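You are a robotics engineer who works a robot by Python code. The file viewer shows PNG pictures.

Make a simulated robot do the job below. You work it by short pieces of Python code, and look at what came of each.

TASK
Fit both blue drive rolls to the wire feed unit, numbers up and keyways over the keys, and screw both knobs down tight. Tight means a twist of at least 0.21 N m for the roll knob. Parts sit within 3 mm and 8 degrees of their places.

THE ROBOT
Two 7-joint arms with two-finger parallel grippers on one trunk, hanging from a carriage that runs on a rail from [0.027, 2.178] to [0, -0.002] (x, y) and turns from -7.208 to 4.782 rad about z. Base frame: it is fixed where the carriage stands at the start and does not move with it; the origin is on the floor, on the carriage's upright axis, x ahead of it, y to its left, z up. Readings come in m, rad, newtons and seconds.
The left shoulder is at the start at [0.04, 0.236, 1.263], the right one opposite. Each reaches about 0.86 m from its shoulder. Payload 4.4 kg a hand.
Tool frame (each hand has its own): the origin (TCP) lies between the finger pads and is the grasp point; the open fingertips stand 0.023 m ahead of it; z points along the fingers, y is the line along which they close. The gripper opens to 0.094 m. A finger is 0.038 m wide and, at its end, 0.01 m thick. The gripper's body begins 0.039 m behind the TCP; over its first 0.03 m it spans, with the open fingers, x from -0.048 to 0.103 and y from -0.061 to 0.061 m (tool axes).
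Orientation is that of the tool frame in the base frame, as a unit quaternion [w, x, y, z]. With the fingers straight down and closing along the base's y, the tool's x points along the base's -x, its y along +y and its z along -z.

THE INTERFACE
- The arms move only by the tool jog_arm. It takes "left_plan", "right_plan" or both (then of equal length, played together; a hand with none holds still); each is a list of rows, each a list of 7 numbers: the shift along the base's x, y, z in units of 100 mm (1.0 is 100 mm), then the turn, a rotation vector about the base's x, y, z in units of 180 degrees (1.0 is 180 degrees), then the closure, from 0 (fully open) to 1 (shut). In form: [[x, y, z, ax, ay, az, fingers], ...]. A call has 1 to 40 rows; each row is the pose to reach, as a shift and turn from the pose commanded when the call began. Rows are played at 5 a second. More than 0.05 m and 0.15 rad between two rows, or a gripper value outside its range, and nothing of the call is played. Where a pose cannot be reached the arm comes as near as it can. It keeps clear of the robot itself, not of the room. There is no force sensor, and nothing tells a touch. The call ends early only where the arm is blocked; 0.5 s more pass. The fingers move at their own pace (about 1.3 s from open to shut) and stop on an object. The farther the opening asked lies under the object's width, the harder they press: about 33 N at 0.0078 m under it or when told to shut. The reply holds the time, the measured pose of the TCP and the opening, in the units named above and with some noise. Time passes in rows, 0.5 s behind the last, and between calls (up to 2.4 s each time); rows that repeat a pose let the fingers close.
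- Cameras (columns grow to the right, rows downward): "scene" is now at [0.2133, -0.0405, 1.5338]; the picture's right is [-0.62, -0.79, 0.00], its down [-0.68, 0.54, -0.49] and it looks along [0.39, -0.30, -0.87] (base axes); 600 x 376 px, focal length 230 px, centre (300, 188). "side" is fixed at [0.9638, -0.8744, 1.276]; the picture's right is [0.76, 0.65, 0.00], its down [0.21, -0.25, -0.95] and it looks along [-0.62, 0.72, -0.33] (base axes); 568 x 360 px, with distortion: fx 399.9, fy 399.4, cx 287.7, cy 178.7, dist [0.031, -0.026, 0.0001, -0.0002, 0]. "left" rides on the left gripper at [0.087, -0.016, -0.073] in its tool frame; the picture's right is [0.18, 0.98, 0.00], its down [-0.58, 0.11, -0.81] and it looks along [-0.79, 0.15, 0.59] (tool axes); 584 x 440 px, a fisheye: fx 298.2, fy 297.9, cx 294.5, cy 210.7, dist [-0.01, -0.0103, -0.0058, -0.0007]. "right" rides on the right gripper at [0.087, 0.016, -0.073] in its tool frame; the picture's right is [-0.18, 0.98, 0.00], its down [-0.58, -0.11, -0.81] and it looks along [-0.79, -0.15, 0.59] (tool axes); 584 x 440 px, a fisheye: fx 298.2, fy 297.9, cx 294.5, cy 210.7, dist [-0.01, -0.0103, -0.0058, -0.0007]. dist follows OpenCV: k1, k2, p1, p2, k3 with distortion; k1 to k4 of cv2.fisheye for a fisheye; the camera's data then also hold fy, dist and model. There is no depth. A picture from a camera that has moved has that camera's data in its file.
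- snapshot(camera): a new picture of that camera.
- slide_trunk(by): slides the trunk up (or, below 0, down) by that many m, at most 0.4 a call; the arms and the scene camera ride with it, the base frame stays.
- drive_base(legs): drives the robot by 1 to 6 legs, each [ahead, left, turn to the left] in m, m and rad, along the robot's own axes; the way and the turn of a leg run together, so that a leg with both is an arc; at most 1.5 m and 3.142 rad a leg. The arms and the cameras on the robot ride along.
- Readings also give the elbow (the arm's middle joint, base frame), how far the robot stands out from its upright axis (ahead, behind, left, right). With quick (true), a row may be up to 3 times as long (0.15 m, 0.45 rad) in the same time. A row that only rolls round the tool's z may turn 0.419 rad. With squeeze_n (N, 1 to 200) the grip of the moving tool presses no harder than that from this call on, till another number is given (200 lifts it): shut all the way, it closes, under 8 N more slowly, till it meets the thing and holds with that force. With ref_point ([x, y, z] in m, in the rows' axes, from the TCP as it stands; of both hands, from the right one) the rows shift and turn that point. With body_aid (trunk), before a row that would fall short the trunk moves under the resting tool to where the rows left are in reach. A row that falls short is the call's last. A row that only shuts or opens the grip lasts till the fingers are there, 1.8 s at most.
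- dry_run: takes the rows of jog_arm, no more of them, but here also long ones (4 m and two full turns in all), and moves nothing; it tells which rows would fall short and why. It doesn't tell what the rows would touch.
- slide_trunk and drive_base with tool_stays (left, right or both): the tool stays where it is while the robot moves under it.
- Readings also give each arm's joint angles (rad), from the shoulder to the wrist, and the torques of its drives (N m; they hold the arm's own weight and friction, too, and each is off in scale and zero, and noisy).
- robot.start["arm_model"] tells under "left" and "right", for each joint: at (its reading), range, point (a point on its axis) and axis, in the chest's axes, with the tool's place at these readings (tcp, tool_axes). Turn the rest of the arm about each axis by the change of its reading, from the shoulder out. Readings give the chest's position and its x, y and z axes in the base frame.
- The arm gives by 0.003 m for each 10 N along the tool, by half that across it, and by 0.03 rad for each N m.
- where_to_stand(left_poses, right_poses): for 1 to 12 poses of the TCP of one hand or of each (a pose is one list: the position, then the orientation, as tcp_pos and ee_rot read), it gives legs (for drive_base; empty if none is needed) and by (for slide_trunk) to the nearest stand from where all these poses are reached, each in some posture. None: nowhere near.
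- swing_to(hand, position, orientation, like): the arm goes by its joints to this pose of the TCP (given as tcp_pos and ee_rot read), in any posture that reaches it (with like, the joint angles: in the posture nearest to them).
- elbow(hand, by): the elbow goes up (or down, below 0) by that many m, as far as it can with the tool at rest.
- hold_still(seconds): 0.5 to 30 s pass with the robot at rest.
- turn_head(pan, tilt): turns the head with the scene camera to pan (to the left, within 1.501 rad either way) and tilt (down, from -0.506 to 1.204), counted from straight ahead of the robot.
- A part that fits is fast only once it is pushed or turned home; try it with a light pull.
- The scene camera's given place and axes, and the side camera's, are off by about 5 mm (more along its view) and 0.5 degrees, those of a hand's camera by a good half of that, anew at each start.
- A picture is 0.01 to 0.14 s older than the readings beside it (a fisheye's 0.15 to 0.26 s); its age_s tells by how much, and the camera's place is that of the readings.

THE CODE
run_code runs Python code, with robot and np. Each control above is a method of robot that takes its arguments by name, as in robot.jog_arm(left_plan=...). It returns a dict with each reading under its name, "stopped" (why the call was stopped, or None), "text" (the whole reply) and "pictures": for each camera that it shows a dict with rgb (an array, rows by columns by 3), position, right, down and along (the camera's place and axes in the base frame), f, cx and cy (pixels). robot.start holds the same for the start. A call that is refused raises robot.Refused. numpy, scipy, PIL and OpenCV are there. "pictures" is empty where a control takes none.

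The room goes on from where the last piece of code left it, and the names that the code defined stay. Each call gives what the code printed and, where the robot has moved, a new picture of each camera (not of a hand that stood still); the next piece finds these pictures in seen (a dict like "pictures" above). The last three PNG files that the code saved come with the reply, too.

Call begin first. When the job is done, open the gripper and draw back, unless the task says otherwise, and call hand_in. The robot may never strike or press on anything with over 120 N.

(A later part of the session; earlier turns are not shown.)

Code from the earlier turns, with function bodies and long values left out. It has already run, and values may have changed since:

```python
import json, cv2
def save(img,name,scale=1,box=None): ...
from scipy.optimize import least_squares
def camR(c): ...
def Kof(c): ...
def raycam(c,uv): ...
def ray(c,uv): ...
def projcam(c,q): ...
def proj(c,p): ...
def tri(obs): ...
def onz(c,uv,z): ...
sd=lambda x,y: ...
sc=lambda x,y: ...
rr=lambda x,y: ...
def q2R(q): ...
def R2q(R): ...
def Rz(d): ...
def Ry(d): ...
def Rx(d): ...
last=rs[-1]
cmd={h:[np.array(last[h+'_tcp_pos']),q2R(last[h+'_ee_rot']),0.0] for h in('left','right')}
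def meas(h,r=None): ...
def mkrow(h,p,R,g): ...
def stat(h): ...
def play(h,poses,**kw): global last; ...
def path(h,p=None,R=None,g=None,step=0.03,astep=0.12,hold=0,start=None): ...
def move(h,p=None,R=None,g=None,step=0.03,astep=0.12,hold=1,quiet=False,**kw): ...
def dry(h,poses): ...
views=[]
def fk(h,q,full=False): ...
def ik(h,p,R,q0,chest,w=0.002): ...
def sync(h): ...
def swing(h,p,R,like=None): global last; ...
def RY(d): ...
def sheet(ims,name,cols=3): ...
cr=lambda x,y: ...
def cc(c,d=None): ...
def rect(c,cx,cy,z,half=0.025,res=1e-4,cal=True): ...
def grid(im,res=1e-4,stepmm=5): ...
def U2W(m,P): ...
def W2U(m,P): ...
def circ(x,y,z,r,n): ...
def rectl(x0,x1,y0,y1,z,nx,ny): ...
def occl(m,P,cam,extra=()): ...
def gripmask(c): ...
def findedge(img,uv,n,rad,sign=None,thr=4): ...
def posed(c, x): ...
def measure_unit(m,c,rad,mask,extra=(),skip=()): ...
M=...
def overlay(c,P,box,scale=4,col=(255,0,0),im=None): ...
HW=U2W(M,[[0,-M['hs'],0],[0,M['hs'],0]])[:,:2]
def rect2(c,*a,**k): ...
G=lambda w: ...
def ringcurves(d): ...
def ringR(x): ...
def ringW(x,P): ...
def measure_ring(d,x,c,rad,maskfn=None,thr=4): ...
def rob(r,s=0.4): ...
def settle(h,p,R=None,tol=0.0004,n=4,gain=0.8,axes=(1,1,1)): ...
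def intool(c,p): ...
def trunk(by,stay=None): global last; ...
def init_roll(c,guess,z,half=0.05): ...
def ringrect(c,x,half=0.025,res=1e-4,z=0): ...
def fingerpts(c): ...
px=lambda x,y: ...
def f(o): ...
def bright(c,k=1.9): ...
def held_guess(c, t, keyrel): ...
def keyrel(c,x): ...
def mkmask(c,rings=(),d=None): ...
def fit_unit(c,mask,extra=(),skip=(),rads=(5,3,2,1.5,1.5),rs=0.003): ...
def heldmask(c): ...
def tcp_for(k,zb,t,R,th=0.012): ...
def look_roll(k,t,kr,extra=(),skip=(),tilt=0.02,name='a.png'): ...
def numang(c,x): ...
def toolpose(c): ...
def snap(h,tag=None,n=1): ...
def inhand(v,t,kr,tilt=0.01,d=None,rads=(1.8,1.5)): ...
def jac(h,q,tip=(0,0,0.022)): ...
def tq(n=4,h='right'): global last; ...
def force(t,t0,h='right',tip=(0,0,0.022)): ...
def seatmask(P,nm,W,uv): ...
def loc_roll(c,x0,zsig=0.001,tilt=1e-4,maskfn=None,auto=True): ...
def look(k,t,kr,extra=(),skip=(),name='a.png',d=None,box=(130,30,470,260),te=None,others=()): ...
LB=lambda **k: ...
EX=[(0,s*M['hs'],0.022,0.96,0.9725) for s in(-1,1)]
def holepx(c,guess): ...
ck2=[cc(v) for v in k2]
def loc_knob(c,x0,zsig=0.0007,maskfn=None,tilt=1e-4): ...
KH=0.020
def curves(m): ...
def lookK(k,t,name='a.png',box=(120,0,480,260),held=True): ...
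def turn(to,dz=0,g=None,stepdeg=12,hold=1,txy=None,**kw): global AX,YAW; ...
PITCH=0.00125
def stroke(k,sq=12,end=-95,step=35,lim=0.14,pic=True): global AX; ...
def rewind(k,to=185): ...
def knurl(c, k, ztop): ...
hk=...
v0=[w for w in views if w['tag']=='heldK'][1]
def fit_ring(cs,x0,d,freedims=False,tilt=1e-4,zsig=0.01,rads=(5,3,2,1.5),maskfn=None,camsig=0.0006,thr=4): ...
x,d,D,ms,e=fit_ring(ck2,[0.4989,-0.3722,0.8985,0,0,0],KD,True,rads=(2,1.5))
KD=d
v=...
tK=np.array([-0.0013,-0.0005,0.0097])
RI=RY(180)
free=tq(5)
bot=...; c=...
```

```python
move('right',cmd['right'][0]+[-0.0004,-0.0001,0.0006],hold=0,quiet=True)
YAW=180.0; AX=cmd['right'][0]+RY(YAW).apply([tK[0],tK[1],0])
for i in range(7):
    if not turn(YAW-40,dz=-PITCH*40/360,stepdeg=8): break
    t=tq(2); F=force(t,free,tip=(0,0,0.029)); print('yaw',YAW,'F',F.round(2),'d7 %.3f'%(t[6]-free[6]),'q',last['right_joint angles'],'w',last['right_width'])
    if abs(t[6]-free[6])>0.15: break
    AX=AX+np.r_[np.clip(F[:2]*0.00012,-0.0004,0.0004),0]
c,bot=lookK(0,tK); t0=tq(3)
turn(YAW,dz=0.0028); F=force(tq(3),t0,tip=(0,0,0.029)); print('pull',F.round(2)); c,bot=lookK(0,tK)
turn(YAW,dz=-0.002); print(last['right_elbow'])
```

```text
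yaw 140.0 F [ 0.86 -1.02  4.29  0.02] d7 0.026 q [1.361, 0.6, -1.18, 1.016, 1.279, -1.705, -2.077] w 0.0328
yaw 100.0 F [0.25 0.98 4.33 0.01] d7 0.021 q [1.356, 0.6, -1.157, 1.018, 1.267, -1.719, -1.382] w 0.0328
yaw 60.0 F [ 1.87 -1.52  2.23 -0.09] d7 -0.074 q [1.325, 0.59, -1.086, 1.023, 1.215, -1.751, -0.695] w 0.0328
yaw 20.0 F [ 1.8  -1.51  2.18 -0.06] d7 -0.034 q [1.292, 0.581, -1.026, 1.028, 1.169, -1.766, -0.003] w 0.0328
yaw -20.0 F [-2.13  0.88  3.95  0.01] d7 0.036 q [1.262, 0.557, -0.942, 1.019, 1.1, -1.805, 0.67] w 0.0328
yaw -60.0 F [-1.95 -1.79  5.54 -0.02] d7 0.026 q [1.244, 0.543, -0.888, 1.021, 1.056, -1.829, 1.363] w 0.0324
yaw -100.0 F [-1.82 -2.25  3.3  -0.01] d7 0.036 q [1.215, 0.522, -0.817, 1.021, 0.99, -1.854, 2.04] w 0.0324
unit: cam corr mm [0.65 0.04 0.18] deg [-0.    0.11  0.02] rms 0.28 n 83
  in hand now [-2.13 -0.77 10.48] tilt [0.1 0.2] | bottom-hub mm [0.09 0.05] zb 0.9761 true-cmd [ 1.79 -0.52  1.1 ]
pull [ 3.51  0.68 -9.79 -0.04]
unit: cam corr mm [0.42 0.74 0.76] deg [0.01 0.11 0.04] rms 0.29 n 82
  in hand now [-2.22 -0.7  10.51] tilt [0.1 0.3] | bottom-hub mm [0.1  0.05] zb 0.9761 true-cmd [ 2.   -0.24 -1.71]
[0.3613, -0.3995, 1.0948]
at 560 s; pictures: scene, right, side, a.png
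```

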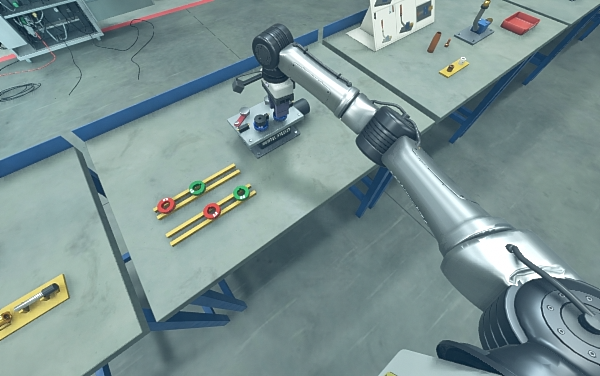

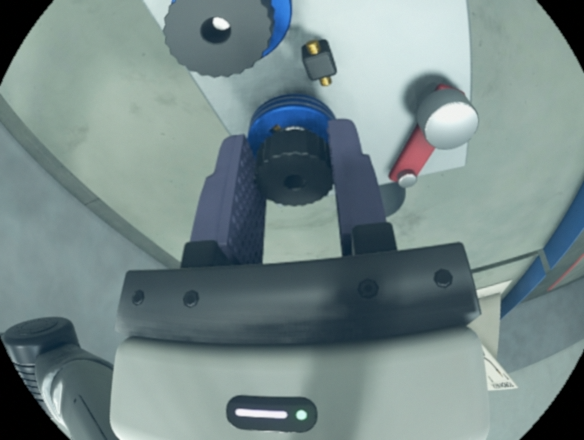

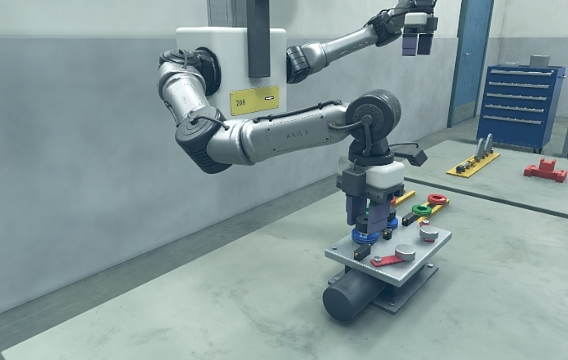

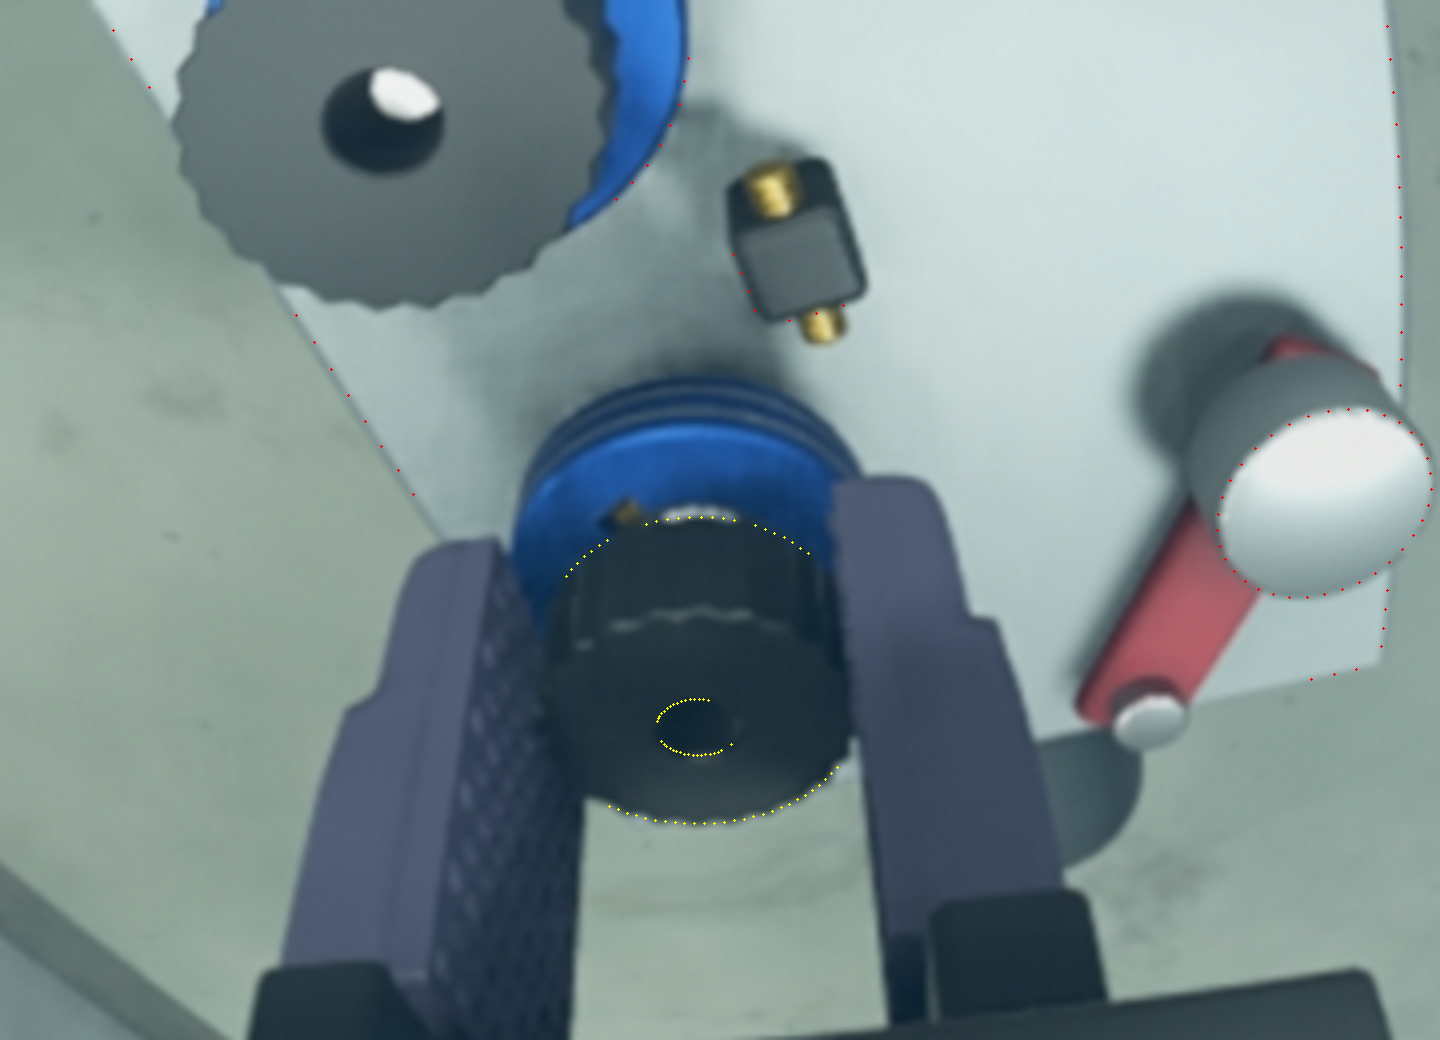

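```python
turn(YAW,g=G(0.046),hold=3)
turn(YAW,dz=0.025,hold=1)
turn(60,stepdeg=20,hold=1)
last=robot.elbow(hand='right',by=0.06); stat('right'); print(last['right_elbow'])
tK=np.array([-0.0003,-0.00045,0.0078])
turn(185,stepdeg=20,hold=1)
turn(YAW,dz=-0.014,hold=1); turn(YAW,dz=-0.0128,g=G(0.044),hold=2)
c,bot=lookK(0,tK)
for s in range(4):
    AX=AX+np.r_[np.clip((HW[0]-bot[:2])*0.6,-0.001,0.001),0]
    res=stroke(0,step=40 if s<3 else 28,lim=0.13); print(res,AX,last['right_elbow'],last['right_joint angles'])
    if res!='end': break
    c,bot=rewind(0)
```

```text
right t 565.5 p [ 0.6722 -0.3349  1.0312] err mm [0.78 0.45 0.65] rot err deg [ 0.    0.   -0.16] w 0.0464 q [1.564, 0.637, -1.536, 1.031, 1.55, -1.593, -0.653] tq [23.99, 0.24, 8.52, -0.02, -0.2, -0.09, -0.12] stop None
[0.3599, -0.4304, 1.1886]
unit: cam corr mm [ 0.48 -0.34 -1.05] deg [-0.16  0.05  0.  ] rms 0.31 n 108
  in hand now [-1.62 -0.92  7.57] tilt [-0.3  0. ] | bottom-hub mm [ 0.67 -0.49] zb 0.9754 true-cmd [ 2.78 -0.64 -0.53]
grip w 0.0333 free tq7 -0.080
  yaw 145 d7 0.000 F [0.1 0.1 0.1] w 0.0333 q7 -2.143
  yaw 105 d7 0.020 F [ 2.8  1.3 -3. ] w 0.0333 q7 -1.445
  yaw 65 d7 -0.005 F [ 2.2  1.4 -0.5] w 0.0333 q7 -0.745
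  yaw 25 d7 0.010 F [ 4.2 -0.  -1.5] w 0.0333 q7 -0.052
  yaw -15 d7 0.025 F [ 2.8 -1.6 -1.3] w 0.0333 q7 0.651
  yaw -55 d7 0.035 F [ 1.3 -3.2 -1. ] w 0.0333 q7 1.342
  yaw -95 d7 -0.015 F [-2.6  0.7  0.6] w 0.0332 q7 2.032
end [ 0.6731 -0.3343  1.0028] [0.3623, -0.4239, 1.1446] [1.424, 0.614, -1.318, 1.011, 1.381, -1.649, 2.032]
unit: cam corr mm [ 0.63 -1.44  0.35] deg [-0.21  0.23 -1.05] rms 0.47 n 107
  in hand now [-1.08 -0.76  7.4 ] tilt [-0.2  0.1] | bottom-hub mm [ 1.   -0.51] zb 0.9750 true-cmd [ 2.59 -0.78  0.06]
grip w 0.033 free tq7 -0.057
  yaw 145 d7 0.017 F [ 2.4 -1.  -0.8] w 0.033 q7 -2.149
  yaw 105 d7 -0.053 F [-0.1 -0.2  0.3] w 0.033 q7 -1.457
  yaw 65 d7 0.002 F [ 0.9 -2.9 -0.6] w 0.033 q7 -0.754
  yaw 25 d7 -0.063 F [ 0.4  0.1 -0.1] w 0.033 q7 -0.058
  yaw -15 d7 0.007 F [-1.6 -2.   0.4] w 0.033 q7 0.641
  yaw -55 d7 -0.048 F [ 0.6 -0.2 -0.1] w 0.033 q7 1.34
  yaw -95 d7 0.012 F [-0.7  1.8  0.6] w 0.033 q7 2.032
end [ 0.6727 -0.3344  1.0018] [0.3614, -0.4221, 1.1323] [1.403, 0.611, -1.244, 1.018, 1.337, -1.689, 2.032]
unit: cam corr mm [ 0.99 -0.53 -1.29] deg [-0.22  0.07  0.08] rms 0.35 n 103
  in hand now [-0.71 -1.08  7.29] tilt [-0.2  0.1] | bottom-hub mm [ 0.17 -0.96] zb 0.9735 true-cmd [ 2.08 -1.12 -0.5 ]
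grip w 0.0326 free tq7 -0.057
  yaw 145 d7 0.002 F [ 4.5  0.9 -1.4] w 0.0326 q7 -2.147
  yaw 105 d7 0.012 F [ 4.9 -1.8 -1.6] w 0.0326 q7 -1.447
  yaw 65 d7 0.002 F [ 4.4 -0.2 -0.9] w 0.0326 q7 -0.757
  yaw 25 d7 -0.003 F [-1.4 -1.9  0. ] w 0.0326 q7 -0.065
  yaw -15 d7 -0.008 F [-0.7 -2.4 -2.9] w 0.0326 q7 0.63
  yaw -55 d7 -0.073 F [ 0.4 -2.6 -5.8] w 0.0326 q7 1.316
  yaw -95 d7 -0.003 F [-2.5 -1.7 -4.8] w 0.0326 q7 2.016
end [ 0.673  -0.3348  1.0008] [0.3619, -0.4181, 1.1258] [1.344, 0.59, -1.145, 1.007, 1.25, -1.719, 2.016]
unit: cam corr mm [ 1.04 -0.8   0.69] deg [-0.15  0.02 -0.25] rms 0.31 n 101
  in hand now [-0.65 -1.87  8.7 ] tilt [-0.2 -0.2] | bottom-hub mm [ 0.47 -1.55] zb 0.9743 true-cmd [ 1.99 -1.43  1.25]
grip w 0.0332 free tq7 -0.063
  yaw 157 d7 0.003 F [ 0.5  2.7 -1.7] w 0.0332 q7 -2.361
  yaw 129 d7 -0.037 F [ 1.7 -0.7 -6. ] w 0.0332 q7 -1.871
  yaw 101 d7 -0.062 F [ 1.9 -0.9 -6.2] w 0.0332 q7 -1.388
  yaw 73 d7 -0.022 F [0.8 1.5 2.6] w 0.0332 q7 -0.897
  yaw 45 d7 -0.062 F [ 0.3 -0.2  0. ] w 0.0332 q7 -0.415
  yaw 17 d7 0.003 F [ 0.8 -3.  -0.4] w 0.0332 q7 0.073
  yaw -11 d7 -0.057 F [-1.3 -2.   0.1] w 0.0332 q7 0.552
  yaw -39 d7 -0.002 F [-1.7 -2.3  0.7] w 0.0332 q7 1.035
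  yaw -67 d7 0.003 F [ 2.5 -2.3 -1.5] w 0.0332 q7 1.527
  yaw -95 d7 -0.017 F [-1.4 -2.3  0. ] w 0.0332 q7 2.004
end [ 0.6732 -0.3349  0.9999] [0.3617, -0.4167, 1.1205] [1.304, 0.579, -1.07, 1.014, 1.189, -1.742, 2.004]
unit: cam corr mm [ 1.24 -1.46 -0.97] deg [-0.33  0.11 -0.83] rms 0.43 n 104
  in hand now [-0.37 -0.8   8.92] tilt [-0.  0.] | bottom-hub mm [ 0.25 -0.76] zb 0.9736 true-cmd [ 1.58 -0.47  1.56]
at 684 s; pictures: scene, right, side, a.png
```

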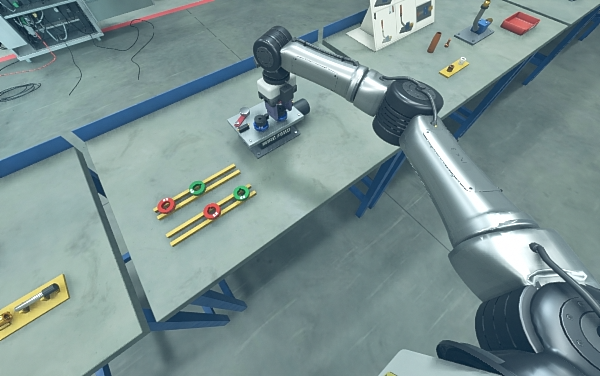

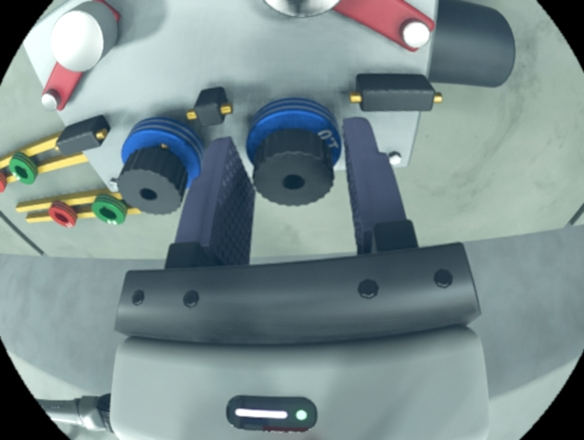

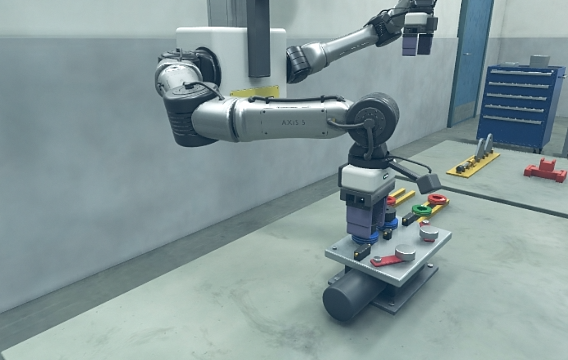

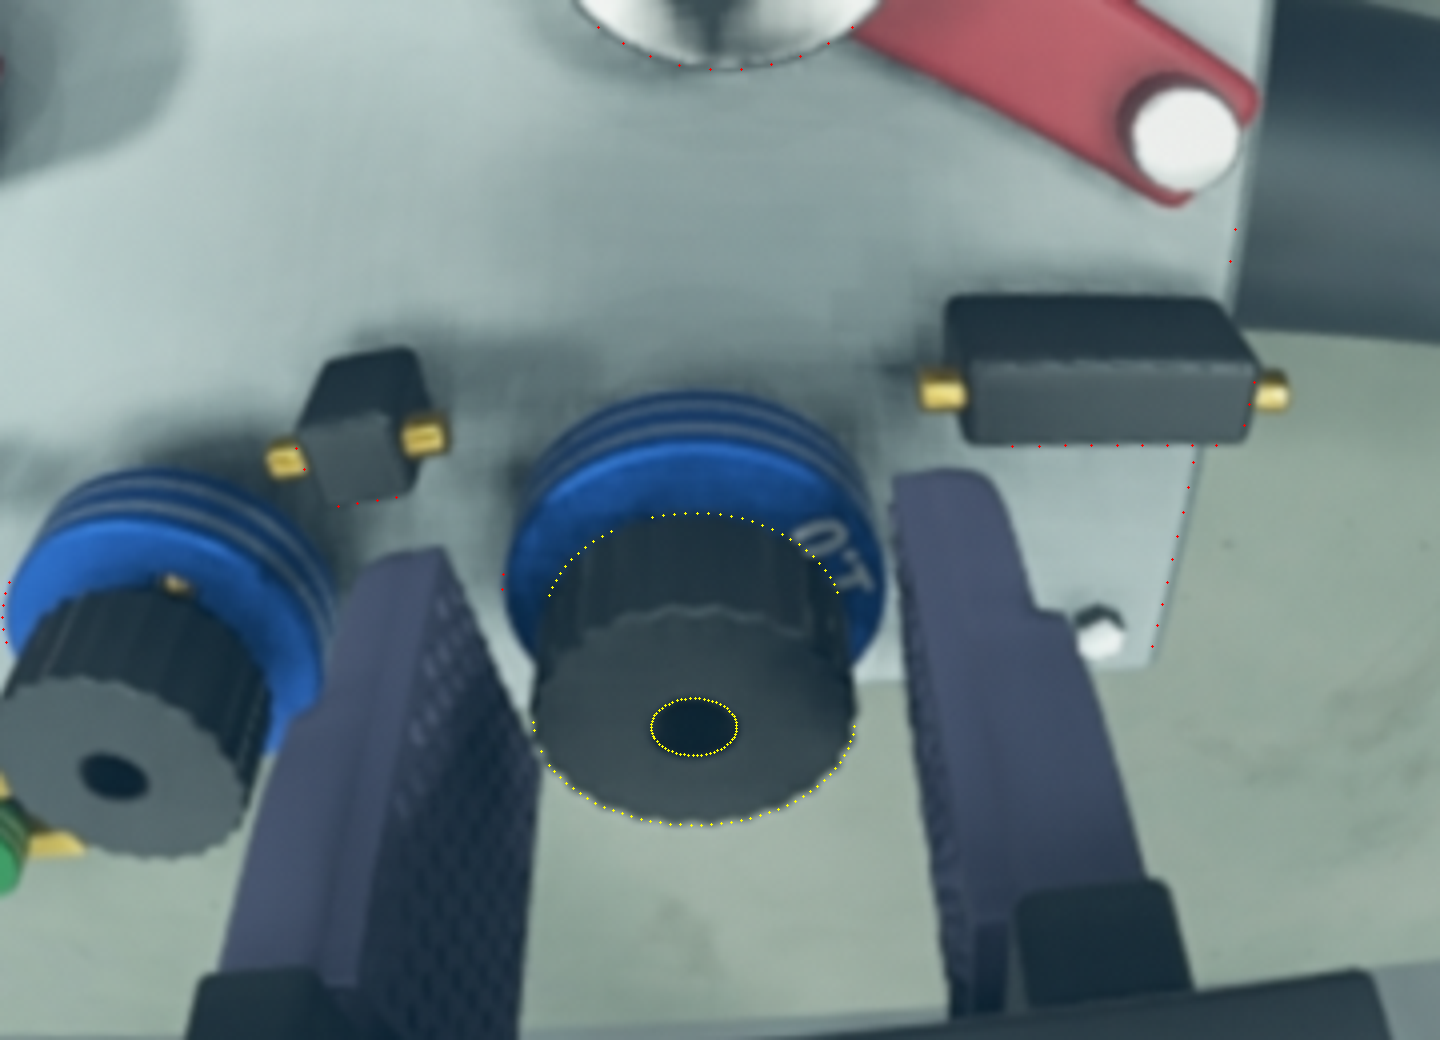

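```python
AX=AX+np.r_[np.clip((HW[0]-bot[:2])*0.6,-0.001,0.001),0]
turn(YAW,g=G(0.038),hold=1); fr=tq(6); print('free',fr[6])
turn(YAW,g=1.0,hold=4,squeeze_n=30); print('w',last['right_width'])
strips=[]; d0=0; hi=0
while YAW>-90:
    s=6 if d0<0.15 else 3
    if not turn(YAW-s,dz=-PITCH*s/360,stepdeg=2 if s==6 else 1.5,hold=0): break
    d0=last['right_joint torques'][6]-fr[6]; t=tq(3); F=force(t,fr,tip=(0,0,0.015))
    print('yaw %.0f d7 first %.3f later %.3f'%(YAW,d0,t[6]-fr[6]),F[:3].round(1),'w',last['right_width'])
    if d0>0.15: c=snap('right','tight',2); strips.append(bright(c,2.5)['rgb'][125:215,245:345])
    hi=hi+1 if d0>0.43 else 0
    if hi>=2 or d0>0.5 or len(strips)>30: break
    AX=AX+np.r_[np.clip(F[:2]*0.00005,-0.0002,0.0002),0]
if strips: sheet([cv2.resize(s,None,fx=3,fy=3,interpolation=cv2.INTER_CUBIC) for s in strips[-15:]],'b.png',5)
```

```text
free -0.07833333333333334
w 0.0325
yaw 179 d7 first 0.008 later 0.045 [-1.9  2.3  3. ] w 0.0325
yaw 173 d7 first -0.002 later 0.045 [-1.6  2.3  3.2] w 0.0325
yaw 167 d7 first -0.002 later 0.035 [-3.2  1.3  3.5] w 0.0325
yaw 161 d7 first 0.028 later 0.025 [ 0.1  0.1 -0. ] w 0.0325
yaw 155 d7 first 0.128 later 0.072 [ 0.1 -0.  -0.1] w 0.0325
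yaw 149 d7 first 0.098 later 0.118 [-0.8 -0.   2.8] w 0.0325
yaw 143 d7 first 0.158 later 0.142 [-2.3  0.9  1.5] w 0.0325
yaw 140 d7 first 0.198 later 0.172 [1.4 2.  2.6] w 0.0325
yaw 137 d7 first 0.218 later 0.172 [1.2 2.  2.9] w 0.0325
yaw 134 d7 first 0.208 later 0.195 [-0.4  1.1  3.6] w 0.0325
yaw 131 d7 first 0.258 later 0.222 [-1.8  0.2  3.9] w 0.0325
yaw 128 d7 first 0.278 later 0.212 [-1.2  1.3  5.5] w 0.0325
yaw 125 d7 first 0.298 later 0.208 [-1.4  1.2  5.5] w 0.0325
yaw 122 d7 first 0.308 later 0.202 [ 1.6 -1.1  2.1] w 0.0325
yaw 119 d7 first 0.358 later 0.255 [-0.3 -0.2  2.9] w 0.0325
yaw 116 d7 first 0.328 later 0.248 [-0.3 -0.2  2.9] w 0.0325
yaw 113 d7 first 0.338 later 0.262 [-0.4 -0.2  2.9] w 0.0325
yaw 110 d7 first 0.358 later 0.252 [-0.5 -0.   2.8] w 0.0325
yaw 107 d7 first 0.378 later 0.265 [-1.4 -1.7  0.6] w 0.0325
yaw 104 d7 first 0.398 later 0.278 [-2.2 -1.5  2.8] w 0.0325
yaw 101 d7 first 0.428 later 0.238 [ 0.7 -0.4 -0.3] w 0.0325
yaw 98 d7 first 0.418 later 0.275 [-2.2  0.8  0.7] w 0.0325
yaw 95 d7 first 0.408 later 0.285 [-0.5 -0.1  2.9] w 0.0326
yaw 92 d7 first 0.348 later 0.255 [0.5 0.5 0. ] w 0.033
yaw 89 d7 first 0.318 later 0.222 [ 2.2 -0.7 -0.4] w 0.033
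yaw 86 d7 first 0.278 later 0.198 [ 1.9  1.5 -0.2] w 0.0324
yaw 83 d7 first 0.188 later 0.165 [ 4.6  0.8 -1.1] w 0.0324
yaw 80 d7 first 0.238 later 0.155 [4.2 0.7 0.9] w 0.0321
yaw 77 d7 first 0.438 later 0.298 [ 1.5  1.4 -0.2] w 0.032
yaw 74 d7 first 0.468 later 0.318 [ 2.3  1.5 -0.5] w 0.032
at 755 s; pictures: scene, right, side, b.png
```

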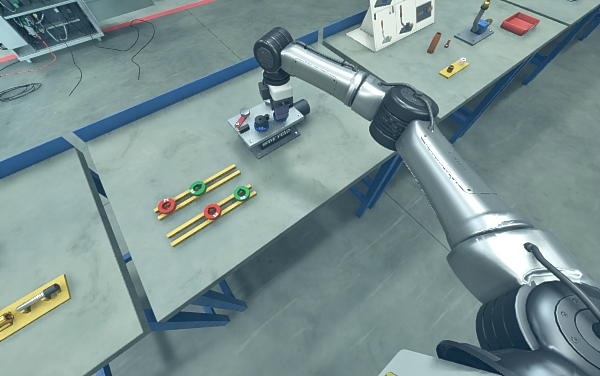

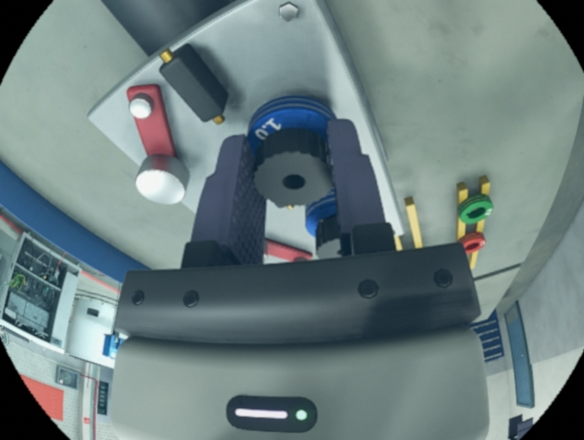

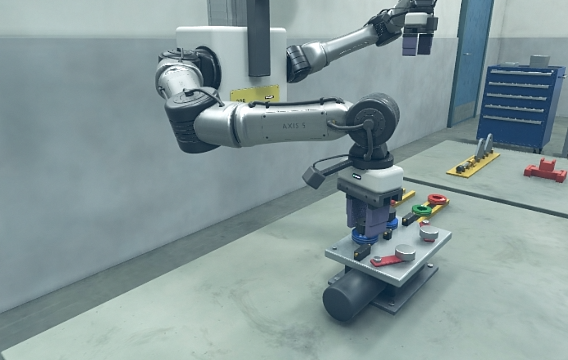

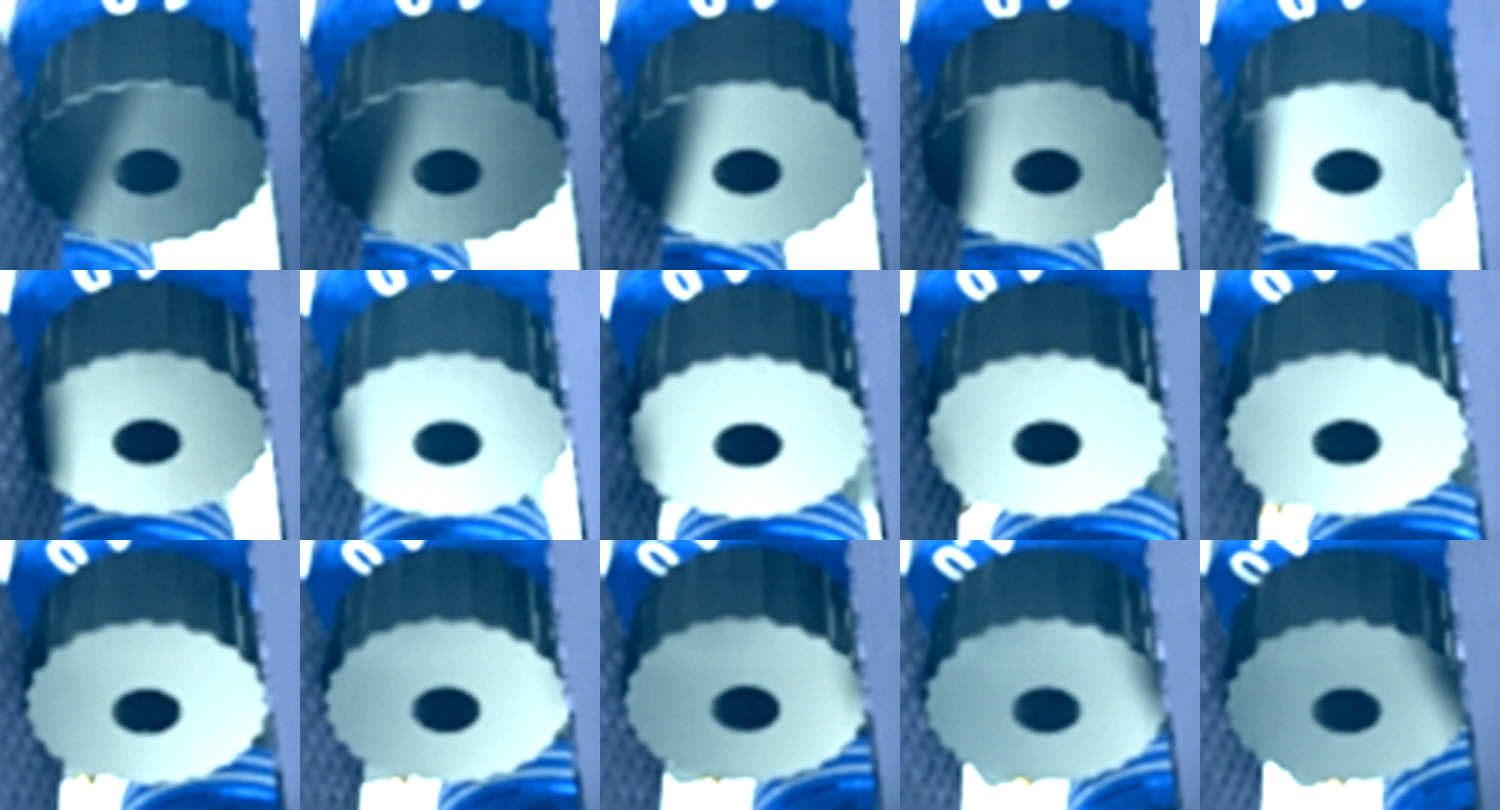

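```python
turn(YAW,g=G(0.046),hold=4)
turn(YAW,dz=0.035,hold=1)
KNOBS=[0,1]; ex=EX+[(0,s*M['hs'],0.017,0.9725,0.993) for s in(-1,1)]
fin=[]
for yaw in (74,0,-80,150):
    R=RY(yaw); mid=HW.mean(0)
    if yaw==150: move('right',R=RY(40),astep=0.14,hold=0,quiet=True)
    move('right',np.r_[mid,1.045]-R.apply([0.012,0,0]),R,g=0.0,astep=0.14,step=0.015,hold=3,quiet=True)
    c=snap('right','final',3); c['cu'],W=fit_unit(c,mkmask(c,[]),ex,('fl0','fl1','hub0','stud0','hub1','stud1')); fin.append(c)
for k in (0,1):
    x,_,D,ms,e=fit_ring([c['cu'] for c in fin],[*HW[k],0.9925,0,0,0],KD,tilt=0.02,zsig=0.005,rads=(3,2,1.5),camsig=0.0003)
    print('knob',k,'off mm',((x[:2]-HW[k])*1e3).round(2),'top %.4f'%x[2],'tilt',np.degrees(x[3:5]).round(1),e)
sheet([cv2.resize(c['rgb'][0:240,130:470],None,fx=2,fy=2,interpolation=cv2.INTER_CUBIC) for c in fin],'a.png',2)
move('right',[0.62,-0.32,1.11],RY(90),step=0.02,astep=0.14,hold=0,quiet=True)
move('right',[0.46,-0.43,1.19],RY(0),step=0.025,astep=0.14,hold=2)
s2=snap('side',n=5)
sheet([cv2.resize(im[170:345,190:470],None,fx=4,fy=4,interpolation=cv2.INTER_CUBIC) for im in (robot.start['pictures']['side']['rgb'],s2['rgb'])],'b.png',1)
```

```text
unit: cam corr mm [-0.47 -0.42 -0.45] deg [0.01 0.08 0.03] rms 0.28 n 187
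unit: cam corr mm [ 0.56  0.91 -0.04] deg [ 0.05 -0.03 -0.15] rms 0.25 n 178
unit: cam corr mm [ 0.11 -0.81 -0.06] deg [ 0.05  0.08 -0.16] rms 0.30 n 136
unit: cam corr mm [ 0.73 -0.41  0.11] deg [-0.1  -0.02 -0.05] rms 0.23 n 131
knob 0 off mm [-0.07 -0.25] top 0.9921 tilt [0.9 0.1] 0.2514905605832861
knob 1 off mm [-0.01  0.06] top 0.9921 tilt [-0.8 -0.5] 0.2515159583970495
right t 776.5 p [ 0.4618 -0.4268  1.1916] err mm [1.8 3.2 1.6] rot err deg [ 0.   -0.23 -0.11] w 0.0936 q [1.569, 1.185, -1.096, 1.778, 1.674, -2.03, 0.618] tq [14.34, 0.57, 9.06, -0.41, -0.03, -0.19, -0.12] stop None
at 777 s; pictures: scene, right, side, a.png, b.png
```

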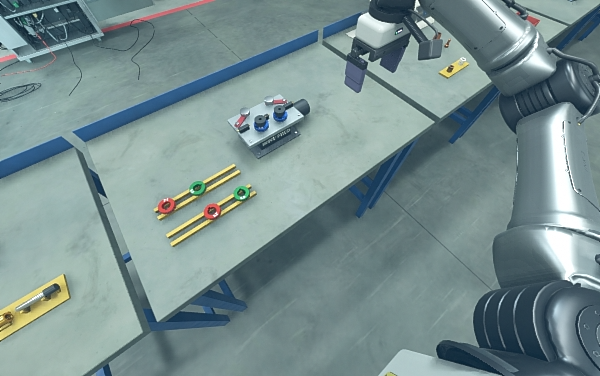

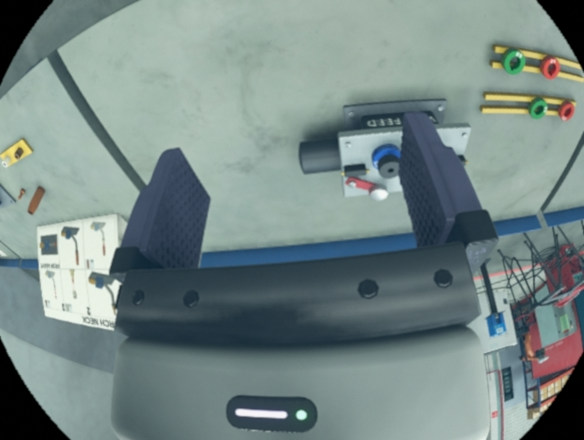

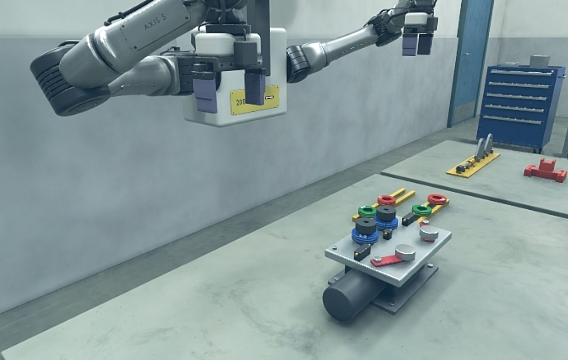

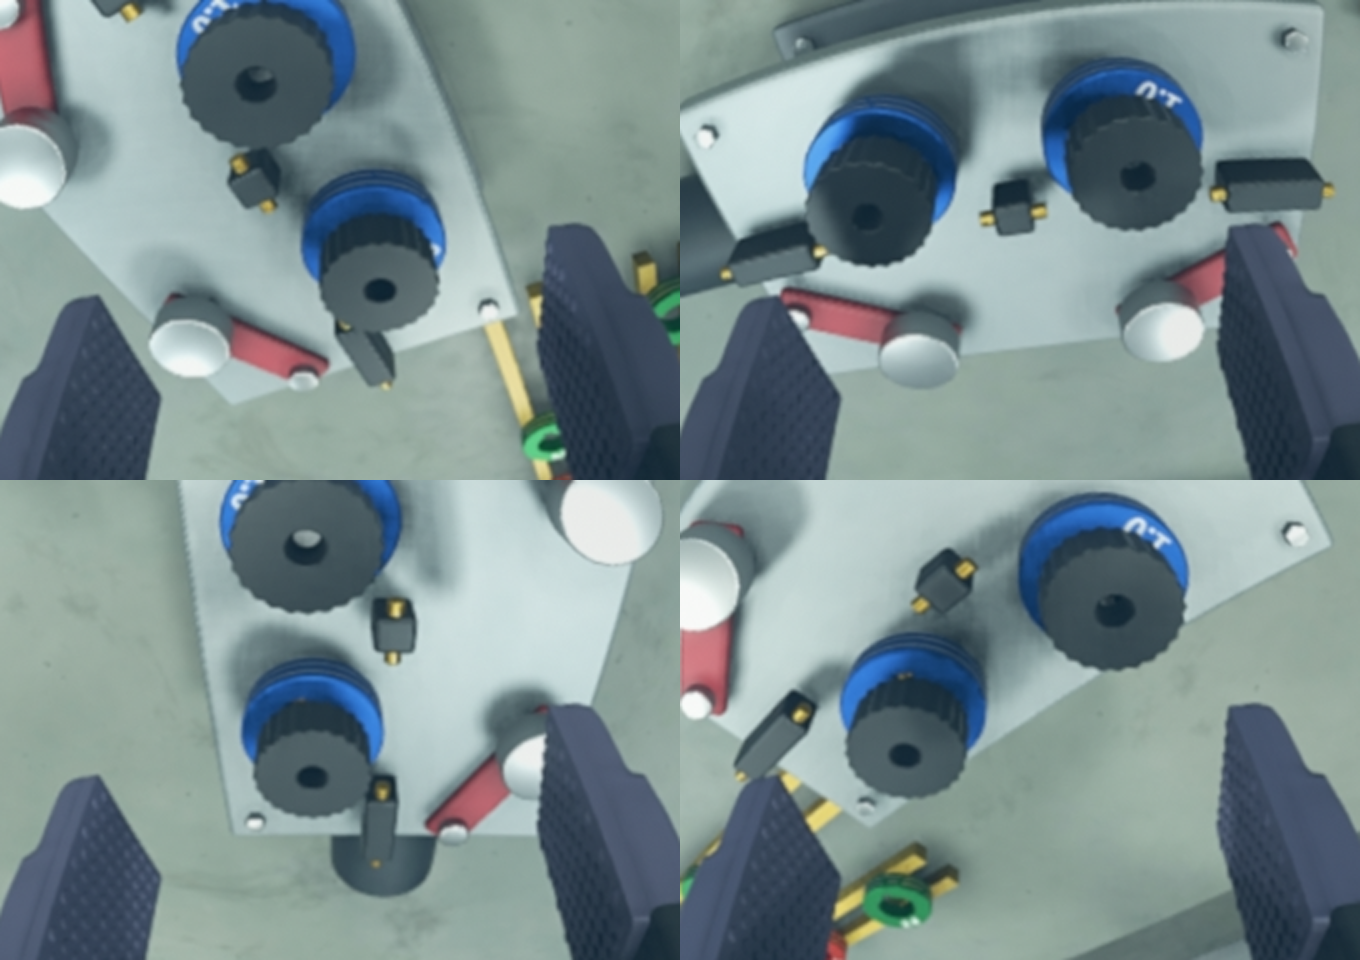

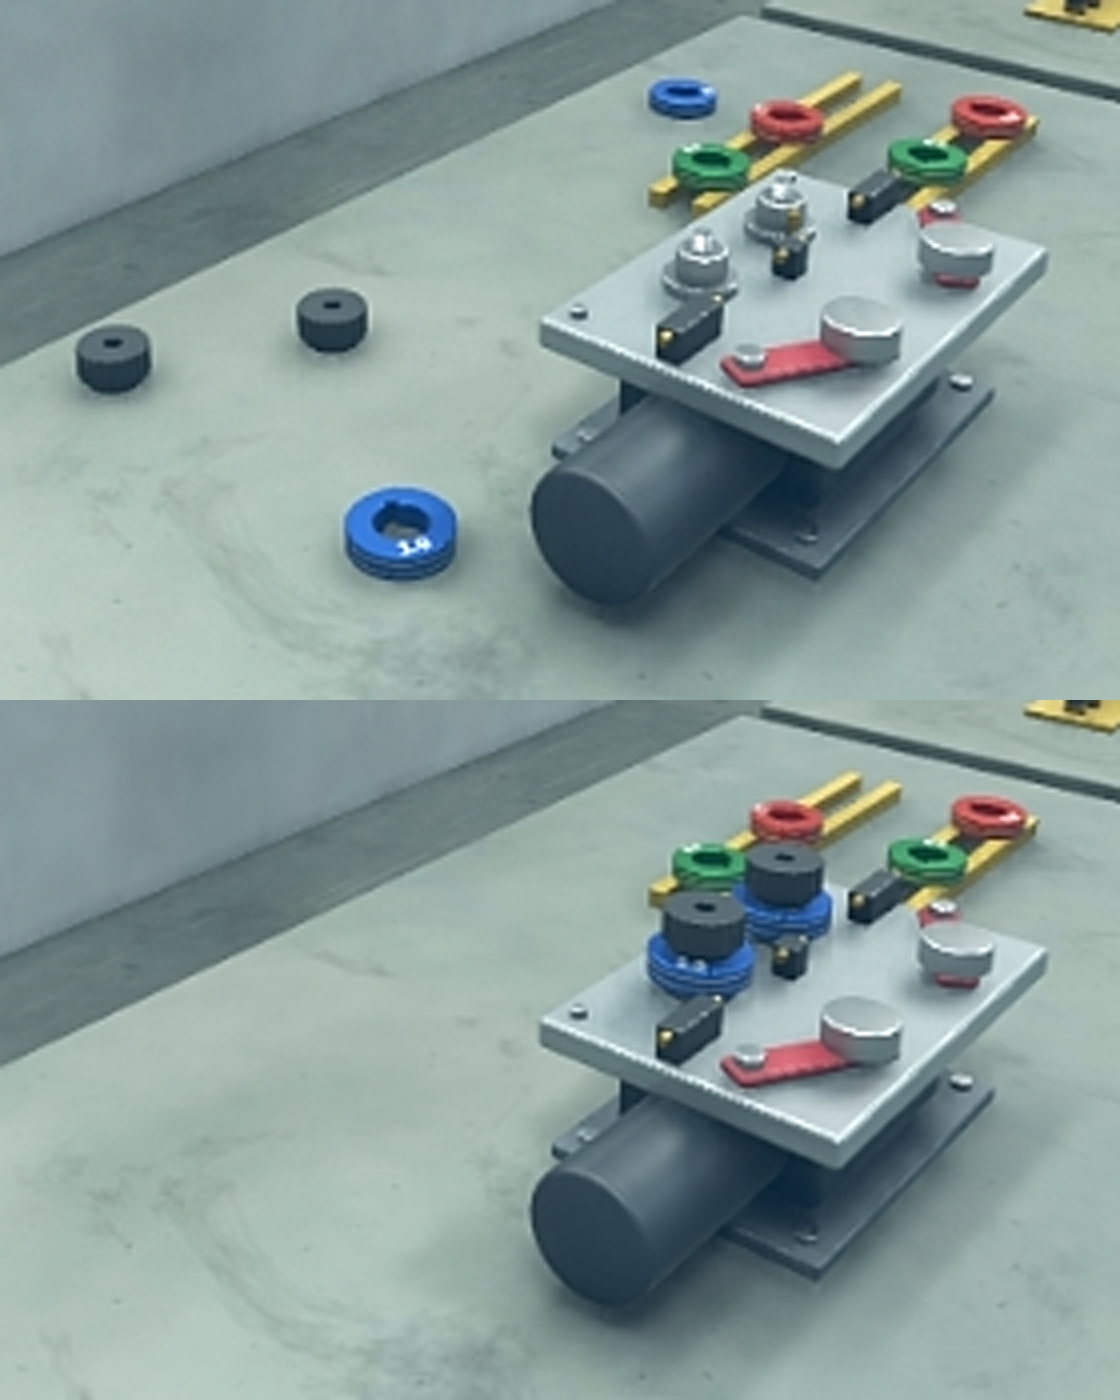

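Request:
hand_in()

```text
Handed in.
```

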